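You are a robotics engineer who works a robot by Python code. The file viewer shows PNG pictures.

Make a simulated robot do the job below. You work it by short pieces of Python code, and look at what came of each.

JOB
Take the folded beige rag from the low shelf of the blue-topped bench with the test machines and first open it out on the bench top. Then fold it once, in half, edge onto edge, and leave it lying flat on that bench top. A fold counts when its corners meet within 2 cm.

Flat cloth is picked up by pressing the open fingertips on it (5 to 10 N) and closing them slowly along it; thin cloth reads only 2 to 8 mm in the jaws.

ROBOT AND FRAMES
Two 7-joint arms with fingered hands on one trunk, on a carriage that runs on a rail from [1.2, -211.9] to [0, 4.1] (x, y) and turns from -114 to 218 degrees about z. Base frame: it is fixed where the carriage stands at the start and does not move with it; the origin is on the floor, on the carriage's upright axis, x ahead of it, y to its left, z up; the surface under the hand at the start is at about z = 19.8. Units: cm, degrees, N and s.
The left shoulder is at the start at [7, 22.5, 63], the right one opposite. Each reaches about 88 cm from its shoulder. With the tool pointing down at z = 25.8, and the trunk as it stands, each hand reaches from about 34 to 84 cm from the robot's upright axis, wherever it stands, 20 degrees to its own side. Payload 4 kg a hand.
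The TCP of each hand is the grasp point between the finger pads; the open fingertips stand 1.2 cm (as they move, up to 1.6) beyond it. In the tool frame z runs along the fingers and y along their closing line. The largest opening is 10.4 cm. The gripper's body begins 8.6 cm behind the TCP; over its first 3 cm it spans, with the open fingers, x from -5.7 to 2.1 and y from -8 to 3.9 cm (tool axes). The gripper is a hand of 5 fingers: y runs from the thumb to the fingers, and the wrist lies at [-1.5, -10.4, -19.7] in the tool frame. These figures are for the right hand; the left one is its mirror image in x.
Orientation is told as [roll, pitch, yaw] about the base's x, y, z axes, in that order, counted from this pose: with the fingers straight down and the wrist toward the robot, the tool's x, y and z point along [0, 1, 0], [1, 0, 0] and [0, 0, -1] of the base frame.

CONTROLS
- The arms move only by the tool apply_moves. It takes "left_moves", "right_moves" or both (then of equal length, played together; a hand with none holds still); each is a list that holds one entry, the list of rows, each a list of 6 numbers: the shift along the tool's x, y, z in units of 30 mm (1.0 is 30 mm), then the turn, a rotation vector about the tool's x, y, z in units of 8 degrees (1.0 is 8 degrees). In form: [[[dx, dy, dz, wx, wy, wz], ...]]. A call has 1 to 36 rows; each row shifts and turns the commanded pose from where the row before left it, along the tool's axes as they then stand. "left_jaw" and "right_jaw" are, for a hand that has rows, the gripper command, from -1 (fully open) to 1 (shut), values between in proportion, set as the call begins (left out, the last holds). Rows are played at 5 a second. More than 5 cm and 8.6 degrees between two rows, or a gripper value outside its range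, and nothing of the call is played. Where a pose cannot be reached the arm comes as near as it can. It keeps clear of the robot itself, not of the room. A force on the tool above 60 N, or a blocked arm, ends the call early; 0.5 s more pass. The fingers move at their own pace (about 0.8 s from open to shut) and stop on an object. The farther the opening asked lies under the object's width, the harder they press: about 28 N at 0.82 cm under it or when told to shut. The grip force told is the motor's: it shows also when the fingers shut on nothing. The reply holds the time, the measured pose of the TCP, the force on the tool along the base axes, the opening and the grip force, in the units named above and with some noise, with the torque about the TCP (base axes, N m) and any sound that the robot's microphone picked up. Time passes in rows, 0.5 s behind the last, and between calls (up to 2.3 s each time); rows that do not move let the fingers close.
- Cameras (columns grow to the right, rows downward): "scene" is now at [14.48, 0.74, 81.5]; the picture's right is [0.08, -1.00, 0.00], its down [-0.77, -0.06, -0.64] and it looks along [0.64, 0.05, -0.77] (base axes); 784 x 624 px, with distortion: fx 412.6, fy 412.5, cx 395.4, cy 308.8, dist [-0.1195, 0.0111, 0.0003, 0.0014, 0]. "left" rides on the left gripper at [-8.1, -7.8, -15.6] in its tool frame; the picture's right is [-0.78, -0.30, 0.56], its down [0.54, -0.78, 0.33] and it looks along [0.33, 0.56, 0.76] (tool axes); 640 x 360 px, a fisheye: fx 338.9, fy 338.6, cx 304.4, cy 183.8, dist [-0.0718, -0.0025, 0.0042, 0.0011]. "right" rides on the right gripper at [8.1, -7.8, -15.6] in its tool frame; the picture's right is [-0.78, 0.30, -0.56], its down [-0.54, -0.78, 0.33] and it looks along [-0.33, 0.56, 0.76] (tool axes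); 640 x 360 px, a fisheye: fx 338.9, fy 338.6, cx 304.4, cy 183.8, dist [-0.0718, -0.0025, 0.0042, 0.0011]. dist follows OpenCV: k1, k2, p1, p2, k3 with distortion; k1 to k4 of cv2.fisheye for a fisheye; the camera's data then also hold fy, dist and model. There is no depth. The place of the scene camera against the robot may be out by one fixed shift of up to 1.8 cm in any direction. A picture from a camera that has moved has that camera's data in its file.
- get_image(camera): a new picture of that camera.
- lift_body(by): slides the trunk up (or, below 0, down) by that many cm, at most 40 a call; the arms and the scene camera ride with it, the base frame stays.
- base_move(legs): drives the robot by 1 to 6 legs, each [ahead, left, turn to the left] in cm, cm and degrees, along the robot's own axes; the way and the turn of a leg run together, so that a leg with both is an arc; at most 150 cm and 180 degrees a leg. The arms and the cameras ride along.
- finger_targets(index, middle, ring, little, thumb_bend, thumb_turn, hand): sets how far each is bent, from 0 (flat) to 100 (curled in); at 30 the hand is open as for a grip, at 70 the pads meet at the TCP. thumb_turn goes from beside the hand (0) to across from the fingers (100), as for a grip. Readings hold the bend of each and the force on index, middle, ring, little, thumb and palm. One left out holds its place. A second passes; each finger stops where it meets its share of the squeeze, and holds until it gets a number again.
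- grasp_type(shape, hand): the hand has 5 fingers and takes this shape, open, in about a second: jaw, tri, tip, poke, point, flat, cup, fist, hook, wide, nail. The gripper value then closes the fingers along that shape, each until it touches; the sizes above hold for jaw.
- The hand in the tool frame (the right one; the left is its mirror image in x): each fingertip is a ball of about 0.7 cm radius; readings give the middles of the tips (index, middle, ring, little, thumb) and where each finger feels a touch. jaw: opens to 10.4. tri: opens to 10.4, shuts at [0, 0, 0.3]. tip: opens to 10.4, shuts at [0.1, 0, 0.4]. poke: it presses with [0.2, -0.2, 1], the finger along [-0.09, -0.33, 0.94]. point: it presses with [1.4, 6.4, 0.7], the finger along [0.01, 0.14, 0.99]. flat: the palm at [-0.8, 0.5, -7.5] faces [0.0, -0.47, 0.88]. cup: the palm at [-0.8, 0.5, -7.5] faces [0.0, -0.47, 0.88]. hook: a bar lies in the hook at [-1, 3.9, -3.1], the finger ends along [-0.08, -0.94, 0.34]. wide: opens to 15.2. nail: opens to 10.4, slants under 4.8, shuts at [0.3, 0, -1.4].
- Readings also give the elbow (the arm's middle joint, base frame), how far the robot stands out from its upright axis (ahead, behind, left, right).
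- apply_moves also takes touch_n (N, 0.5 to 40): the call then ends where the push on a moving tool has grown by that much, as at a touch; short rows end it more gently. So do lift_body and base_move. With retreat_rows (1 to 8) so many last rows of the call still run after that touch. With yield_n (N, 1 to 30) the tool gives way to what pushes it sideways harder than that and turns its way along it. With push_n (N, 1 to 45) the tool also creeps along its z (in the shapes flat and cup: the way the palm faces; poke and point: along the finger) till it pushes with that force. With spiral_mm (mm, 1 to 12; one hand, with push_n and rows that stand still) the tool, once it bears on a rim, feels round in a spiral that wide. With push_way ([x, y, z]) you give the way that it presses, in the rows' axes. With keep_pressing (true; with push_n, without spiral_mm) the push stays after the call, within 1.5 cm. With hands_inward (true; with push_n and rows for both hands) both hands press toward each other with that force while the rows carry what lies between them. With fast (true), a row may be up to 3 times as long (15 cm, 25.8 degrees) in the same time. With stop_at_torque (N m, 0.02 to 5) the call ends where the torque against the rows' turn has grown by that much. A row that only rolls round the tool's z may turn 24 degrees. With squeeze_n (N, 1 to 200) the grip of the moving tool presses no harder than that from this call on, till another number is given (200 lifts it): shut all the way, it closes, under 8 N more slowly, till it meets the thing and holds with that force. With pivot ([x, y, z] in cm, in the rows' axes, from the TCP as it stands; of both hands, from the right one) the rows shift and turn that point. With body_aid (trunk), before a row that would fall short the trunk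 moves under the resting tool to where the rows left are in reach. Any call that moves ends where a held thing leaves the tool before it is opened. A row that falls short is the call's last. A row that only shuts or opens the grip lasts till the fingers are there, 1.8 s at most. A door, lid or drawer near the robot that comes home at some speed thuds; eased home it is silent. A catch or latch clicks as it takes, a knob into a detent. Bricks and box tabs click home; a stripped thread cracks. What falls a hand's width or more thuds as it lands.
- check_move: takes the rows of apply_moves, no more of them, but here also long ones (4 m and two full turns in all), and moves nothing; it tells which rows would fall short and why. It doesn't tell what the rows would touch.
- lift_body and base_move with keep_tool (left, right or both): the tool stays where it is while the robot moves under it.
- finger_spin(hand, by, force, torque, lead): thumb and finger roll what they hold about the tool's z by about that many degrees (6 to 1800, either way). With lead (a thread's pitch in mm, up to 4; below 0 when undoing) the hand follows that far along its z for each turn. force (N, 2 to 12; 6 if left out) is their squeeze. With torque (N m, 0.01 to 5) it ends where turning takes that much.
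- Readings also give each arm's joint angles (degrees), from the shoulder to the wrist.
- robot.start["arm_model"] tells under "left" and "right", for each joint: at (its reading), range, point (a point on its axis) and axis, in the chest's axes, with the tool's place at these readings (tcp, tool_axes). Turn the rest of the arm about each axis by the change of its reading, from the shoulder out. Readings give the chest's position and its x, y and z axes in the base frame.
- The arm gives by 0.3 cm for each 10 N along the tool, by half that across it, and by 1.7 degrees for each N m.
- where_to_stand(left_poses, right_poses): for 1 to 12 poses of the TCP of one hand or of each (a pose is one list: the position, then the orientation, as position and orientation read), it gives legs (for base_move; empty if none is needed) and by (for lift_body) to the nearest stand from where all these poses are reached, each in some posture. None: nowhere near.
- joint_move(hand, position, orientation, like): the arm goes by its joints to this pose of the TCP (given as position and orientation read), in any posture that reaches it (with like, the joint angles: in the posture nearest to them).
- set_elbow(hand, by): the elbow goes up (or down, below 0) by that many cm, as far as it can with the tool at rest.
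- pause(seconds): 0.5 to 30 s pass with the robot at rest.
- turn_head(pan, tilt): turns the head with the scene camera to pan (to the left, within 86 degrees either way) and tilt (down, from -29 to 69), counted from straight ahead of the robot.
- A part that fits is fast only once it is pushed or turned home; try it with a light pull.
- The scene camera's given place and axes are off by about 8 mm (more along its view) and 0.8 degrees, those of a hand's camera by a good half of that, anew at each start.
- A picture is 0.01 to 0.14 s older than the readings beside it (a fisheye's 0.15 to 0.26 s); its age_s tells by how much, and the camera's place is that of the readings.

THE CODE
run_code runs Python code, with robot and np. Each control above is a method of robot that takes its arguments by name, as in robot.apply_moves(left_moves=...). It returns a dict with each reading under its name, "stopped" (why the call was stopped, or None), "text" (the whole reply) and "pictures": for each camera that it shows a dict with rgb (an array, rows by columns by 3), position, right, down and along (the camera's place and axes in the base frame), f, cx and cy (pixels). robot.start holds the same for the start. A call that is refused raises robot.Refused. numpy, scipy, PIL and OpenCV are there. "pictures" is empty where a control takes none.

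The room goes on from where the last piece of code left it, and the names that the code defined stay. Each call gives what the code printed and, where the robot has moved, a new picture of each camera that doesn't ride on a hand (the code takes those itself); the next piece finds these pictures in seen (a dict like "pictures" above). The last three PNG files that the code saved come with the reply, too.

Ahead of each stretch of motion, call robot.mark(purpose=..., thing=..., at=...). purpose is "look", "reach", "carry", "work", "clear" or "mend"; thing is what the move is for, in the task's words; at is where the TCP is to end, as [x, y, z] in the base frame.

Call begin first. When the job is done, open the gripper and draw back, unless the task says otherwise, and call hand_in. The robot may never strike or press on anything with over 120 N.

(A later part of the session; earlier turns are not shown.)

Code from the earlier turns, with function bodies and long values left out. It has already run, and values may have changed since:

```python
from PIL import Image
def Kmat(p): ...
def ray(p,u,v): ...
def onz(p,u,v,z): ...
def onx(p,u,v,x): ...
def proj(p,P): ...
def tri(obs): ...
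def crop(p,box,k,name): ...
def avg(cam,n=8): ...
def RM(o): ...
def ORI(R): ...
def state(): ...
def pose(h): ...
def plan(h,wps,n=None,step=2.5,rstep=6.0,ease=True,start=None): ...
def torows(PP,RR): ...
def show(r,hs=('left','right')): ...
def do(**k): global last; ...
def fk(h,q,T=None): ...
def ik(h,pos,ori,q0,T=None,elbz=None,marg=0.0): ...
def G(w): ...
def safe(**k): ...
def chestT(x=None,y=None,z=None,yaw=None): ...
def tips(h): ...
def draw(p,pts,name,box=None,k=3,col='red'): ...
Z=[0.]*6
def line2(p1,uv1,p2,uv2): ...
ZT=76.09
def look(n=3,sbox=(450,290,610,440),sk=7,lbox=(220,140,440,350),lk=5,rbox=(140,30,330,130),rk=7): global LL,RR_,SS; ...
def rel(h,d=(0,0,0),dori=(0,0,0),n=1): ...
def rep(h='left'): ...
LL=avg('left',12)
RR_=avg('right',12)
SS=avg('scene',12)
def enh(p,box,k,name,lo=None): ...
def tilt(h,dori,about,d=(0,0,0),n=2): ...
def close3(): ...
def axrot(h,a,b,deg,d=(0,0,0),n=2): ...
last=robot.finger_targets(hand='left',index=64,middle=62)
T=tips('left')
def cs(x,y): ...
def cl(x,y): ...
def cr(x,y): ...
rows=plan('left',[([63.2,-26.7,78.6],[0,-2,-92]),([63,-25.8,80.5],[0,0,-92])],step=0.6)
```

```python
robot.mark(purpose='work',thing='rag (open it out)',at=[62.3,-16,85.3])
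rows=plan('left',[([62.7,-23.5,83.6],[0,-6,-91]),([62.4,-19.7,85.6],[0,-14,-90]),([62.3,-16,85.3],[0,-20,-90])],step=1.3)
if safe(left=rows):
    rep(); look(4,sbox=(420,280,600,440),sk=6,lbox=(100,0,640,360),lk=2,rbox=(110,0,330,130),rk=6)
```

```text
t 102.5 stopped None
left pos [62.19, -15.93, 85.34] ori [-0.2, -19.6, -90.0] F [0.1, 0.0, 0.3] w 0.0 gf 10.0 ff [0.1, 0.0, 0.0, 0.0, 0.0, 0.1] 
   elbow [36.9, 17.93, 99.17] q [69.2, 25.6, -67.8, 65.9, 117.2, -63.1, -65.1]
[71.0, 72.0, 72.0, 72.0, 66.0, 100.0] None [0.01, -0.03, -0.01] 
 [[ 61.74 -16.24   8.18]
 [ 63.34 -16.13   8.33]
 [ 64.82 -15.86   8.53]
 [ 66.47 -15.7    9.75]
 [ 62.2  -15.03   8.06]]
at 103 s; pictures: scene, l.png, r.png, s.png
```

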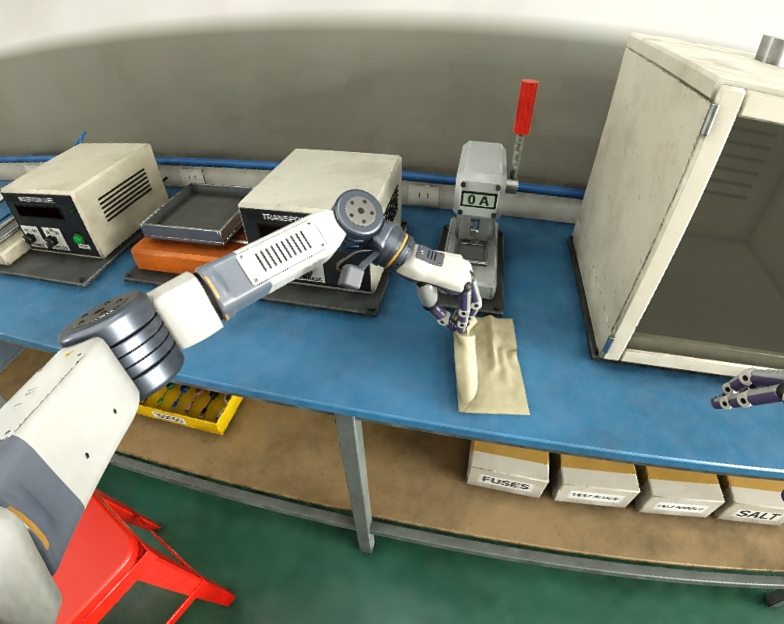

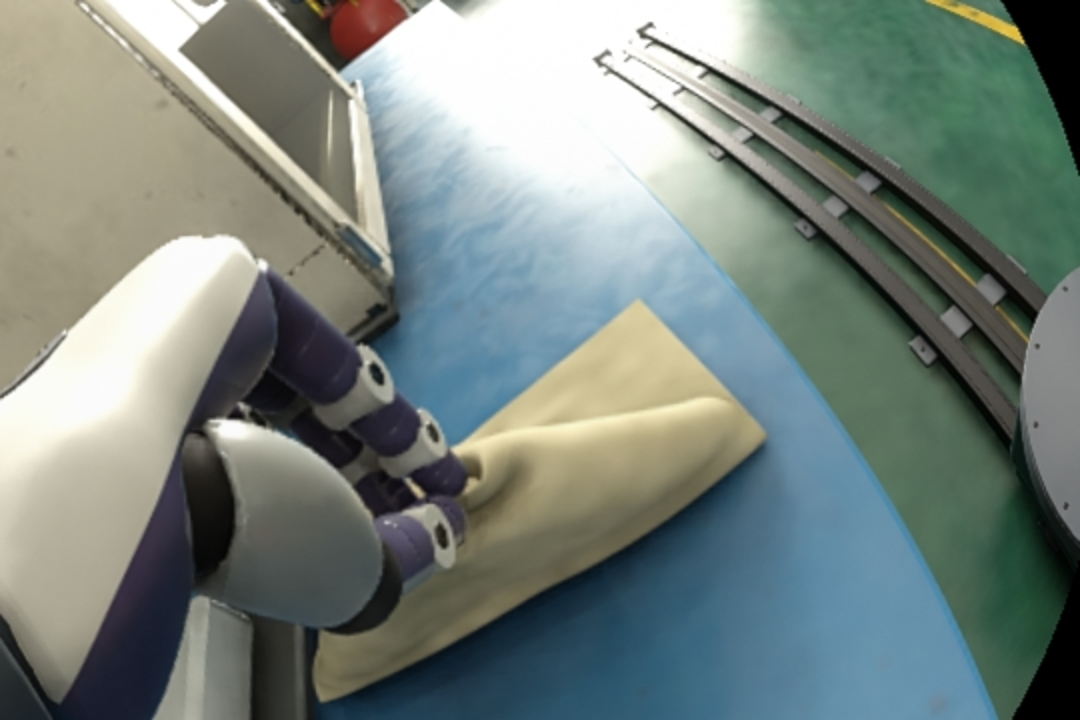

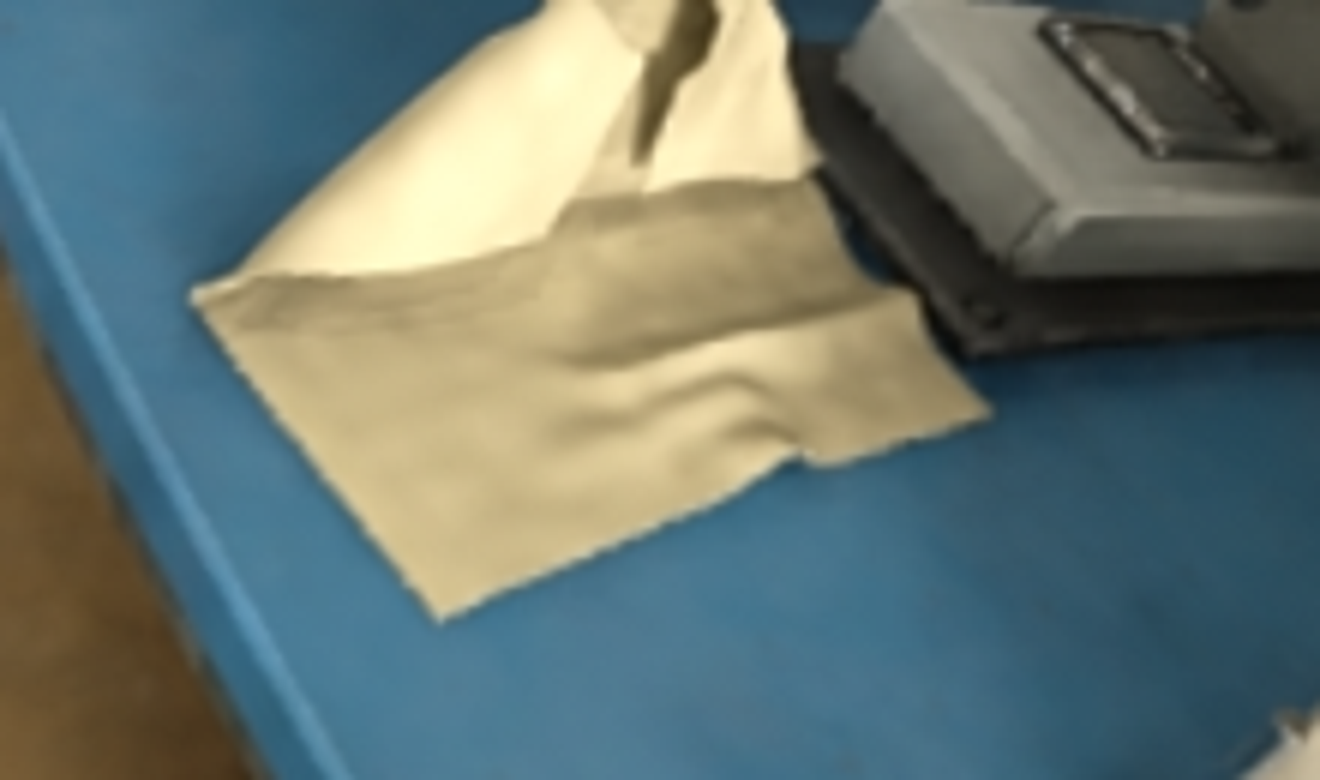

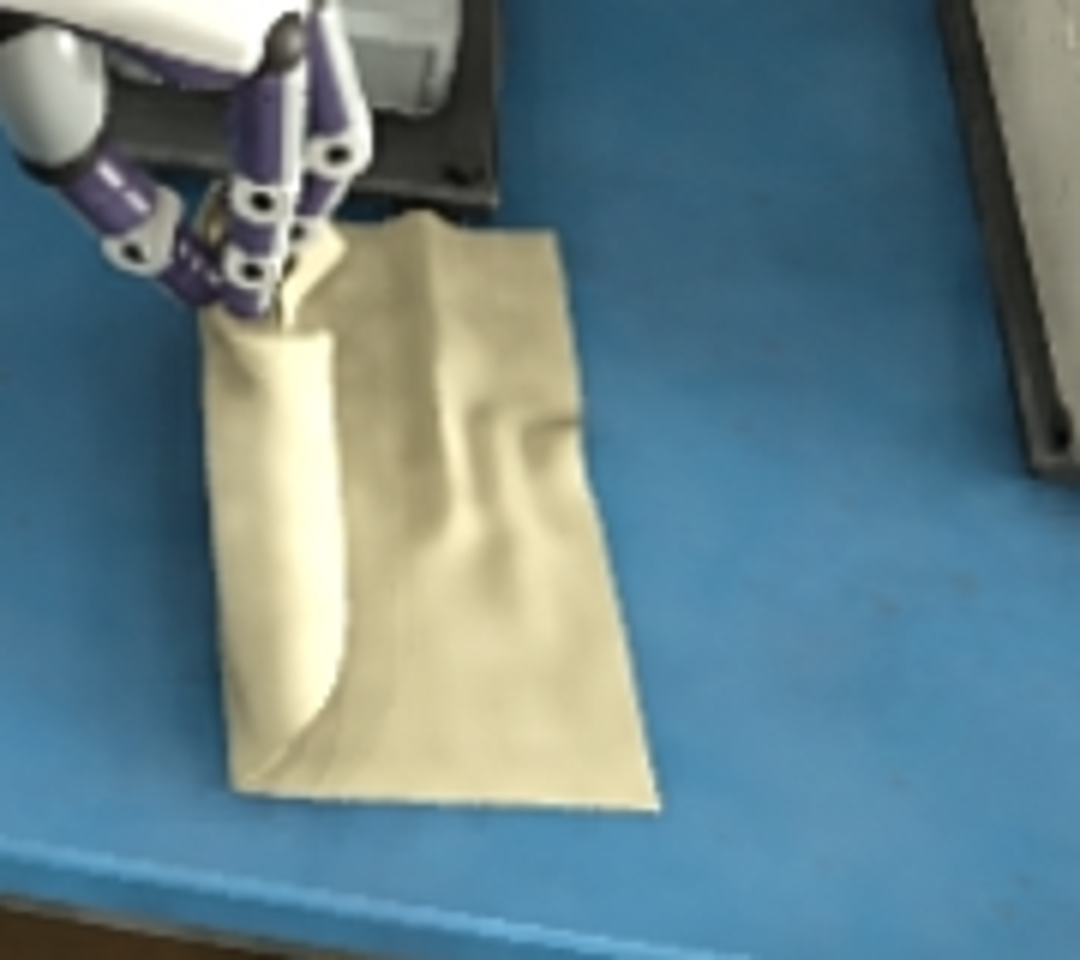

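```python
def cs(x,y): return (420+x/6-.5,280+y/6-.5)
print([onz(SS,*cs(*q),ZT+.1) for q in [(232,792),(660,812),(555,232)]])
rows=plan('left',[([62.3,-12.3,83.3],[0,-20,-90]),([62.4,-9.3,79.8],[0,-15,-90])],step=1.3)
robot.mark(purpose='work',thing='rag (open it out)',at=[62.4,-9.3,79.8])
if safe(left=rows):
    rep(); look(4,sbox=(370,280,570,440),sk=6,lbox=(100,0,640,360),lk=2,rbox=(70,0,290,130),rk=6)
```

```text
[array([ 52.36, -17.57,  76.19]), array([ 53.86, -28.39,  76.19]), array([ 75.25, -25.58,  76.19])]
t 105.0 stopped None
left pos [62.51, -9.37, 79.77] ori [-0.1, -15.6, -89.9] F [0.4, 0.2, -0.2] w 0.0 gf 10.5 ff [0.1, 0.0, 0.0, 0.0, 0.0, 0.1] 
   elbow [35.21, 19.75, 97.9] q [65.9, 29.7, -68.5, 62.5, 116.9, -65.9, -72.8]
[71.0, 72.0, 72.0, 72.0, 66.0, 100.0] None [0.05, 0.0, -0.02] 
 [[62.06 -9.66  2.58]
 [63.66 -9.56  2.75]
 [65.14 -9.3   2.97]
 [66.79 -9.22  4.2 ]
 [62.52 -8.44  2.55]]
at 105 s; pictures: scene, l.png, r.png, s.png
```

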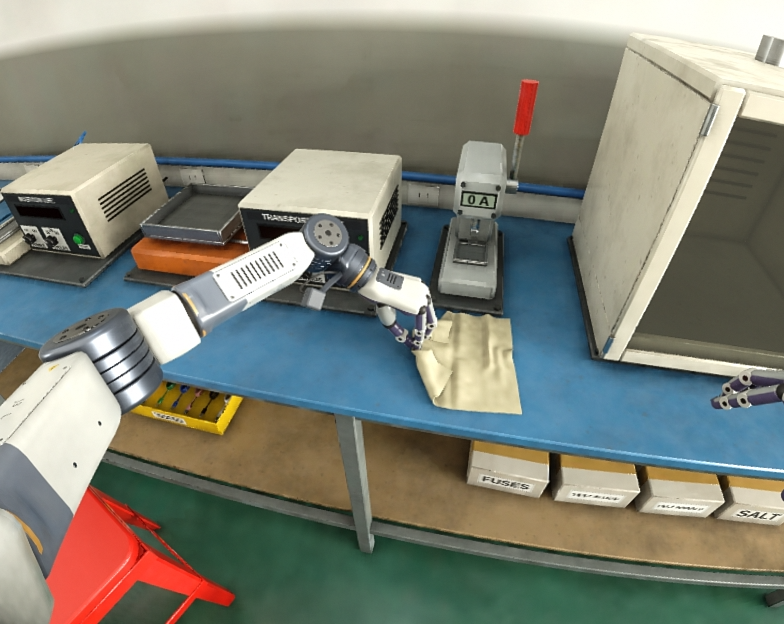

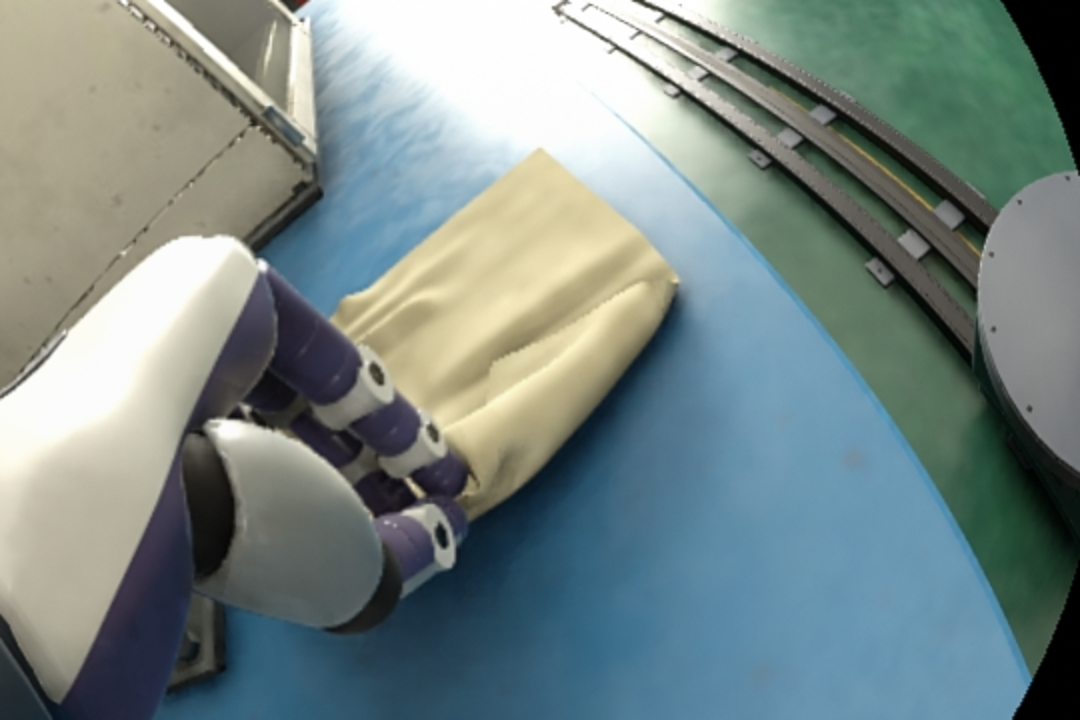

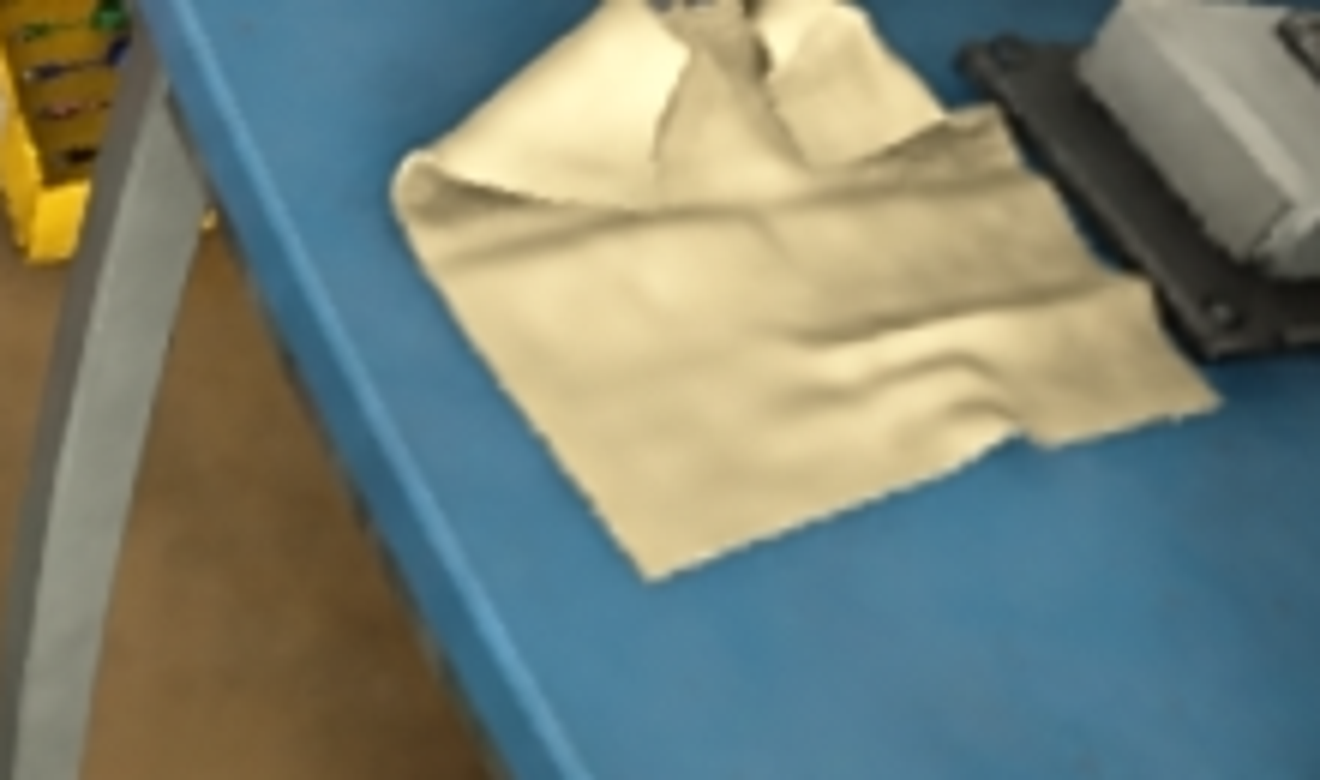

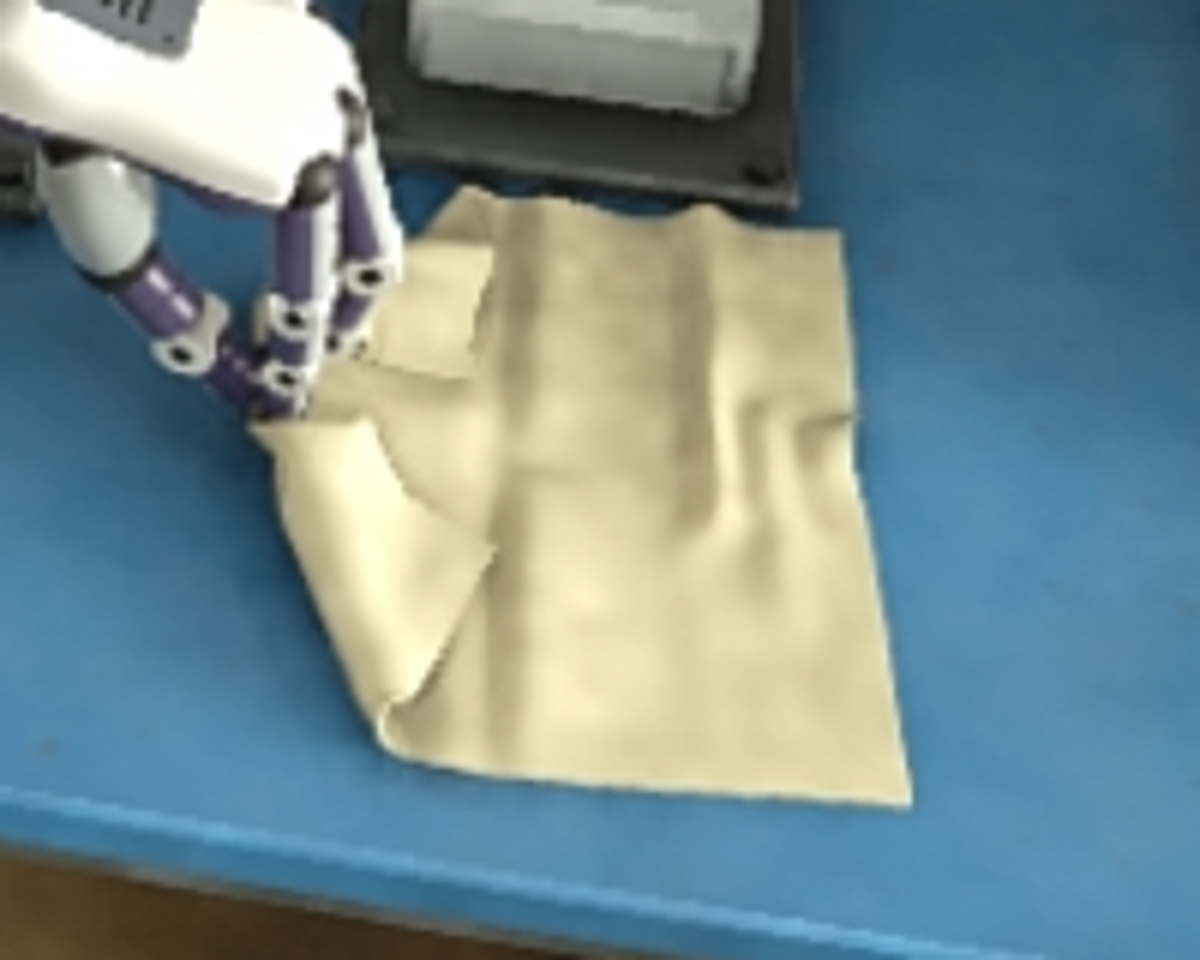

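```python
rows=plan('left',[([62.5,-9.0,78.1],[0,-8,-90])],step=0.7)
do(left=rows); do(left=[Z]*4,left_jaw=G(4.5),squeeze_n=12)
rep(); look(4,sbox=(370,280,570,440),sk=6,lbox=(100,0,640,360),lk=2,rbox=(70,0,290,130),rk=6)
```

```text
t 108.0 stopped None
left pos [62.48, -9.08, 78.15] ori [0.1, -7.9, -90.0] F [-0.5, -0.4, 0.0] w 4.49 gf 0.1 ff [0.1, 0.1, 0.0, 0.0, 0.1, 0.1] 
   elbow [35.74, 19.28, 98.63] q [67.9, 28.6, -72.5, 63.0, 110.9, -65.6, -68.6]
[53.0, 53.0, 53.0, 53.0, 53.0, 100.0] [0.02, -0.23, -0.01] [0.02, 0.0, 0.0] 
 [[ 61.92 -12.02   1.32]
 [ 63.58 -12.12   1.36]
 [ 65.25 -12.07   1.79]
 [ 66.77 -12.01   2.95]
 [ 62.48  -6.18   0.62]]
at 108 s; pictures: scene, l.png, r.png, s.png
```

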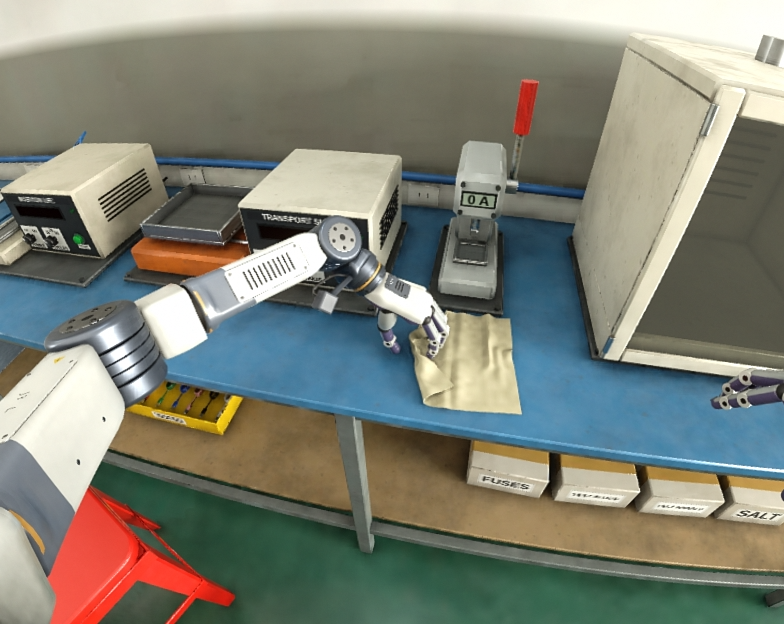

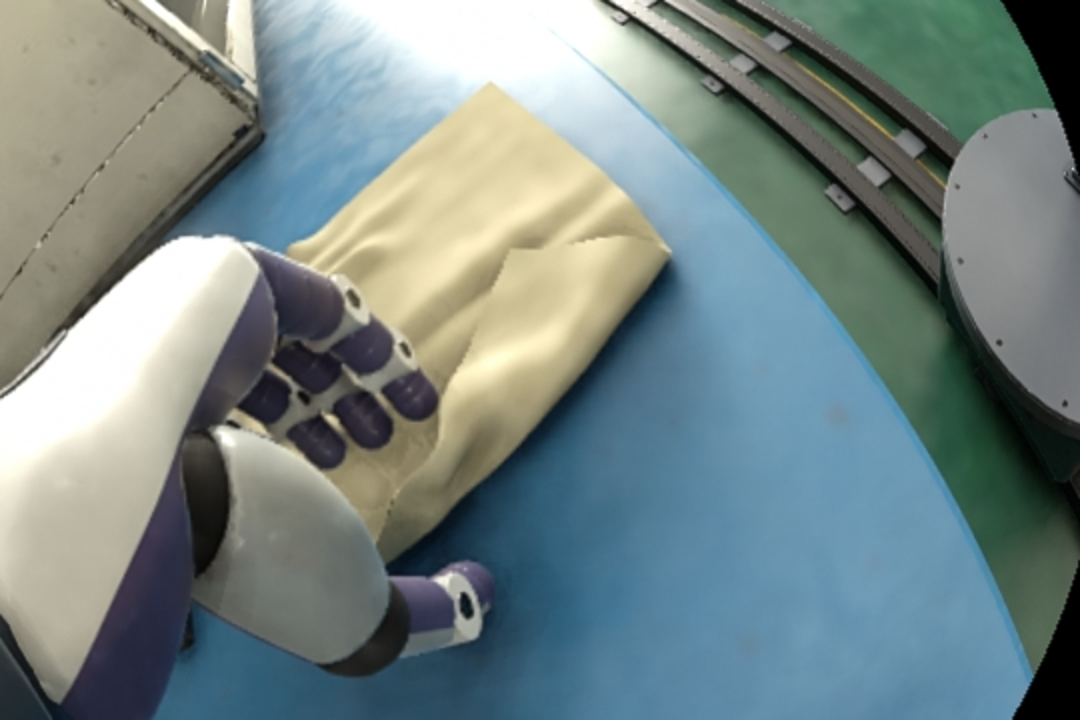

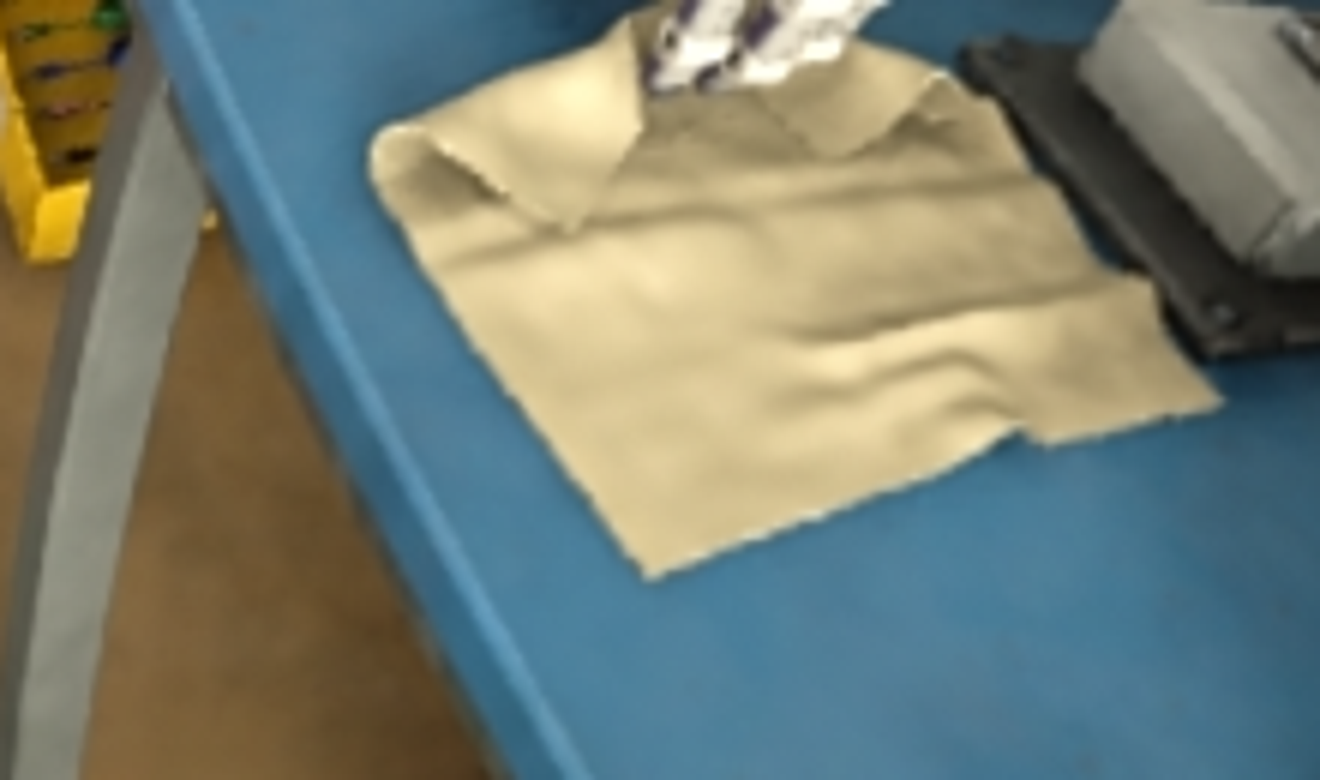

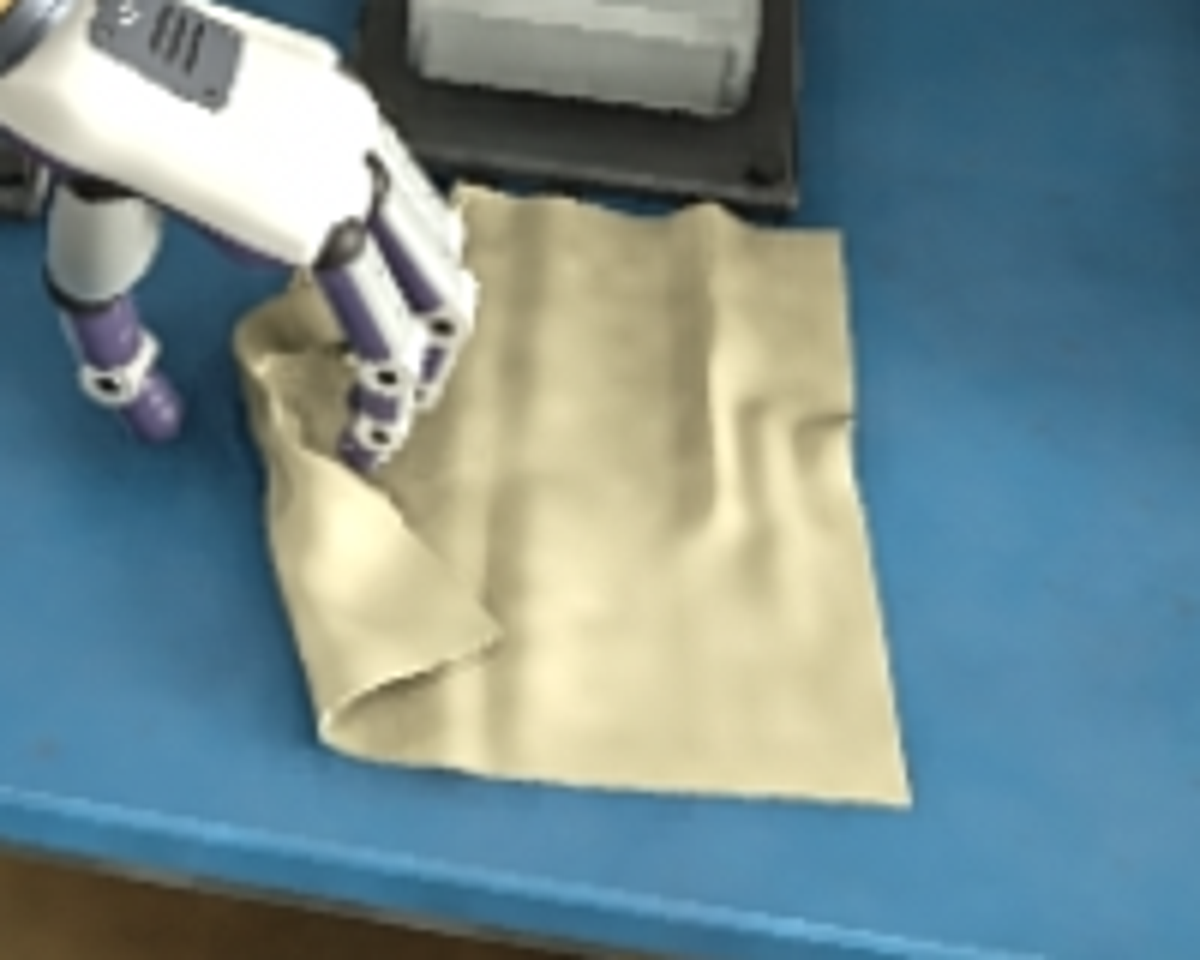

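```python
def cs(x,y): return (370+x/6-.5,280+y/6-.5)
print([onz(SS,*cs(*q),ZT+.2) for q in [(912,805),(840,232),(858,480),(500,635),(325,740),(465,190),(240,340),(270,500)]])
robot.mark(purpose='work',thing='rag (open it out)',at=[64,-23.6,77.3])
rr=plan('right',[([54,-36,88],[0,-5,30]),([63,-24.8,82],[0,0,30]),([63.8,-23.8,78.4],[0,0,30])],step=2.0)
rl=tilt('left',(0,10,0),tips('left')[4],d=(0.3,-0.5,0.1),n=6); rl=[Z]*(len(rr)-len(rl))+rl
print(robot.check_move(left_moves=[rl],right_moves=[rr])['text'])
if safe(left=rl,right=rr,right_jaw=G(1.0)):
    rep('left'); rep('right')
    look(3,sbox=(370,280,570,440),sk=6,lbox=(100,0,640,360),lk=2,rbox=(0,0,640,360),rk=2)
```

```text
[array([ 53.79, -27.15,  76.29]), array([ 75.06, -25.09,  76.29]), array([ 64.64, -25.69,  76.29]), array([ 57.11, -16.22,  76.29]), array([ 52.82, -12.16,  76.29]), array([ 74.56, -13.2 ,  76.29]), array([66.51, -7.38, 76.29]), array([60.52, -9.35, 76.29])]
every row is in reach
left fingertips at the last pose, as now bent (base frame): [[62.2, -12.5, 77.2], [63.9, -12.6, 77.2], [65.6, -12.6, 77.6], [67.1, -12.9, 78.8], [62.8, -6.6, 77.5]]
right fingertips at the last pose, as now bent (base frame): [[68.6, -20.4, 78.1], [69.5, -21.8, 78.0], [70.4, -23.2, 78.4], [70.9, -24.6, 80.3], [58.7, -26.7, 78.2]]
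t 112.5 stopped None
left pos [62.74, -9.41, 77.62] ori [0.2, 2.3, -90.0] F [-0.2, -0.7, 0.0] w 4.49 gf 0.1 ff [0.0, 0.0, 0.0, 0.0, 0.1, 0.1] 
   elbow [37.29, 17.49, 100.44] q [72.1, 24.9, -77.7, 62.0, 103.5, -67.3, -61.3]
[53.0, 53.0, 53.0, 53.0, 53.0, 100.0] None [-0.04, 0.04, -0.01] 
 [[ 62.18 -12.3    0.27]
 [ 63.84 -12.4    0.29]
 [ 65.51 -12.43   0.73]
 [ 67.03 -12.57   1.88]
 [ 62.74  -6.43   0.61]]
t 112.5 stopped None
right pos [63.66, -23.82, 78.46] ori [-0.1, -0.1, 30.0] F [0.5, -0.5, 0.7] w 1.09 gf 0.1 ff [0.0, 0.0, 0.1, 0.0, 0.0, 0.0] 
   elbow [35.11, -54.5, 96.4] q [62.5, 28.3, -69.4, 86.8, 49.7, -61.2, 26.6]
[67.0, 66.0, 66.0, 66.0, 66.0, 100.0] None [0.0, 0.04, -0.02] 
 [[ 64.44 -22.67   1.31]
 [ 65.25 -24.17   1.31]
 [ 66.08 -25.49   1.62]
 [ 66.99 -26.7    2.9 ]
 [ 62.55 -24.51   1.4 ]]
at 113 s; pictures: scene, l.png, r.png, s.png
```

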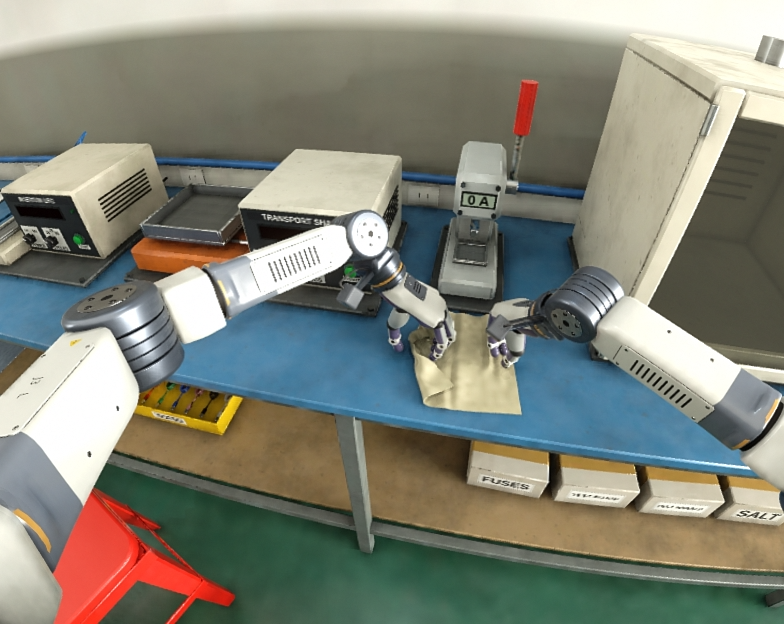

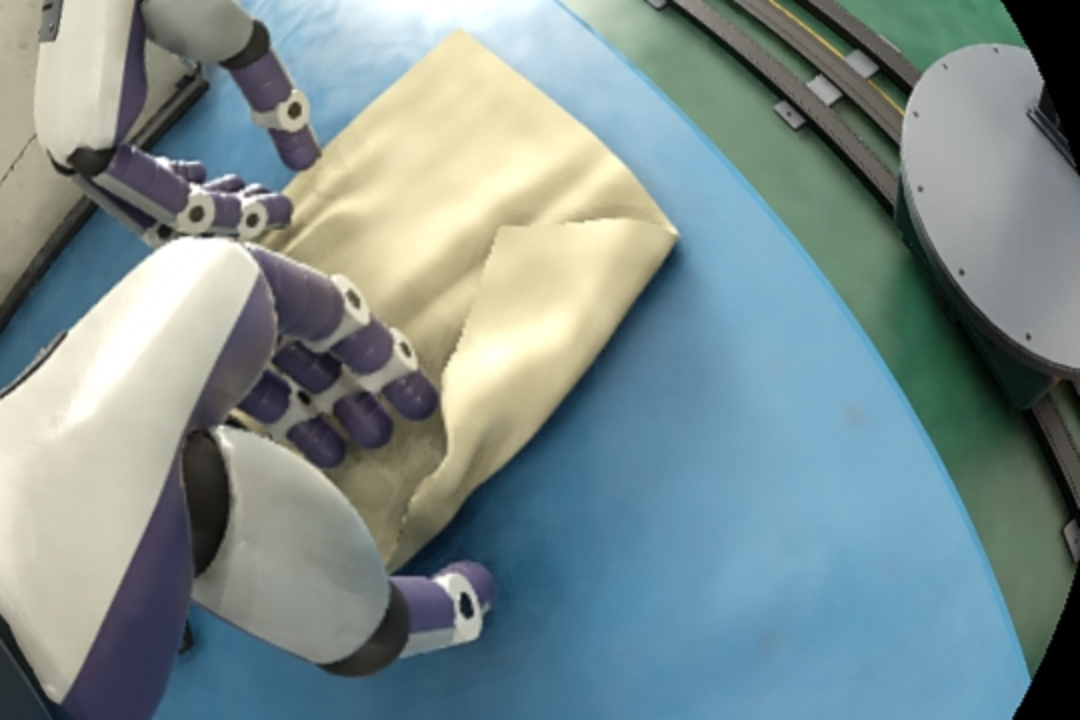

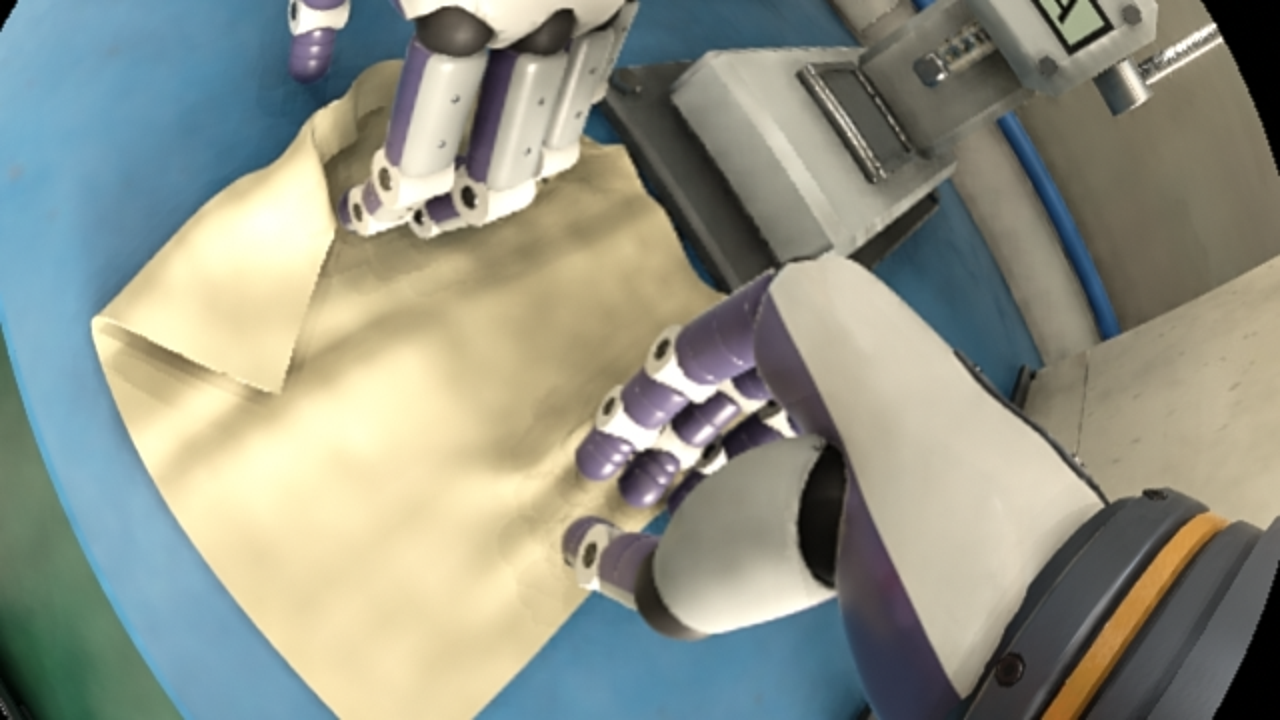

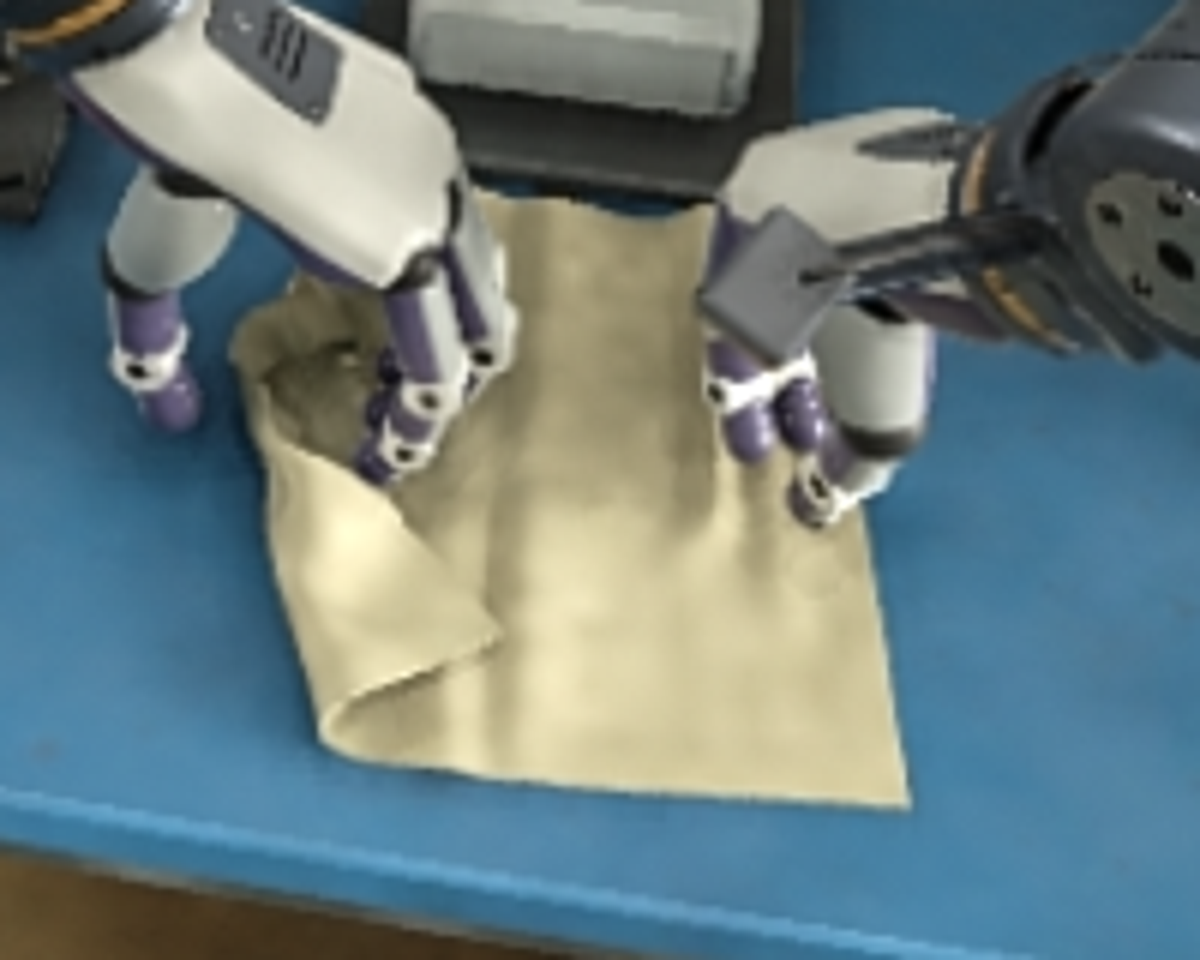

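```python
robot.mark(purpose='work',thing='rag (open it out)',at=[63.0,-29.3,77.2])
do(right=rel('right',(0,0,-1.5),(0,-0.7,0),n=5),touch_n=3); 
do(right=[Z]*2+rel('right',(-0.7,-5.5,0),(0,0,-6),n=10),push_n=6); rep('right'); rep('left')
look(3,sbox=(370,280,600,450),sk=6,lbox=(100,0,640,360),lk=2,rbox=(0,0,640,360),rk=2)
```

```text
t 117.2 stopped None
right pos [63.11, -29.19, 77.12] ori [-0.2, -1.0, 24.0] F [-0.2, 1.3, 6.0] w 0.93 gf 1.3 ff [0.0, 0.1, 0.0, 0.1, 0.1, 0.0] 
   elbow [32.26, -58.55, 95.62] q [59.7, 35.6, -68.7, 91.6, 46.8, -59.7, 31.6]
[70.0, 70.0, 70.0, 71.0, 67.0, 100.0] None [0.02, -0.01, -0.02] 
 [[ 63.62 -28.32   0.01]
 [ 64.31 -29.86   0.09]
 [ 64.73 -31.4    0.19]
 [ 65.5  -32.85   1.53]
 [ 62.44 -29.41   0.23]]
t 117.2 stopped None
left pos [62.91, -9.56, 77.65] ori [0.2, 2.2, -90.0] F [0.2, -0.1, 1.1] w 4.49 gf 0.0 ff [0.0, 0.0, 0.0, 0.0, 0.0, 0.0] 
   elbow [37.09, 17.3, 100.5] q [72.2, 24.9, -77.7, 62.1, 103.6, -67.3, -61.3]
[53.0, 53.0, 53.0, 53.0, 53.0, 100.0] None [0.01, 0.0, -0.03] 
 [[ 62.35 -12.45   0.31]
 [ 64.01 -12.55   0.33]
 [ 65.68 -12.58   0.76]
 [ 67.2  -12.72   1.91]
 [ 62.91  -6.58   0.63]]
at 117 s; pictures: scene, l.png, r.png, s.png
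```

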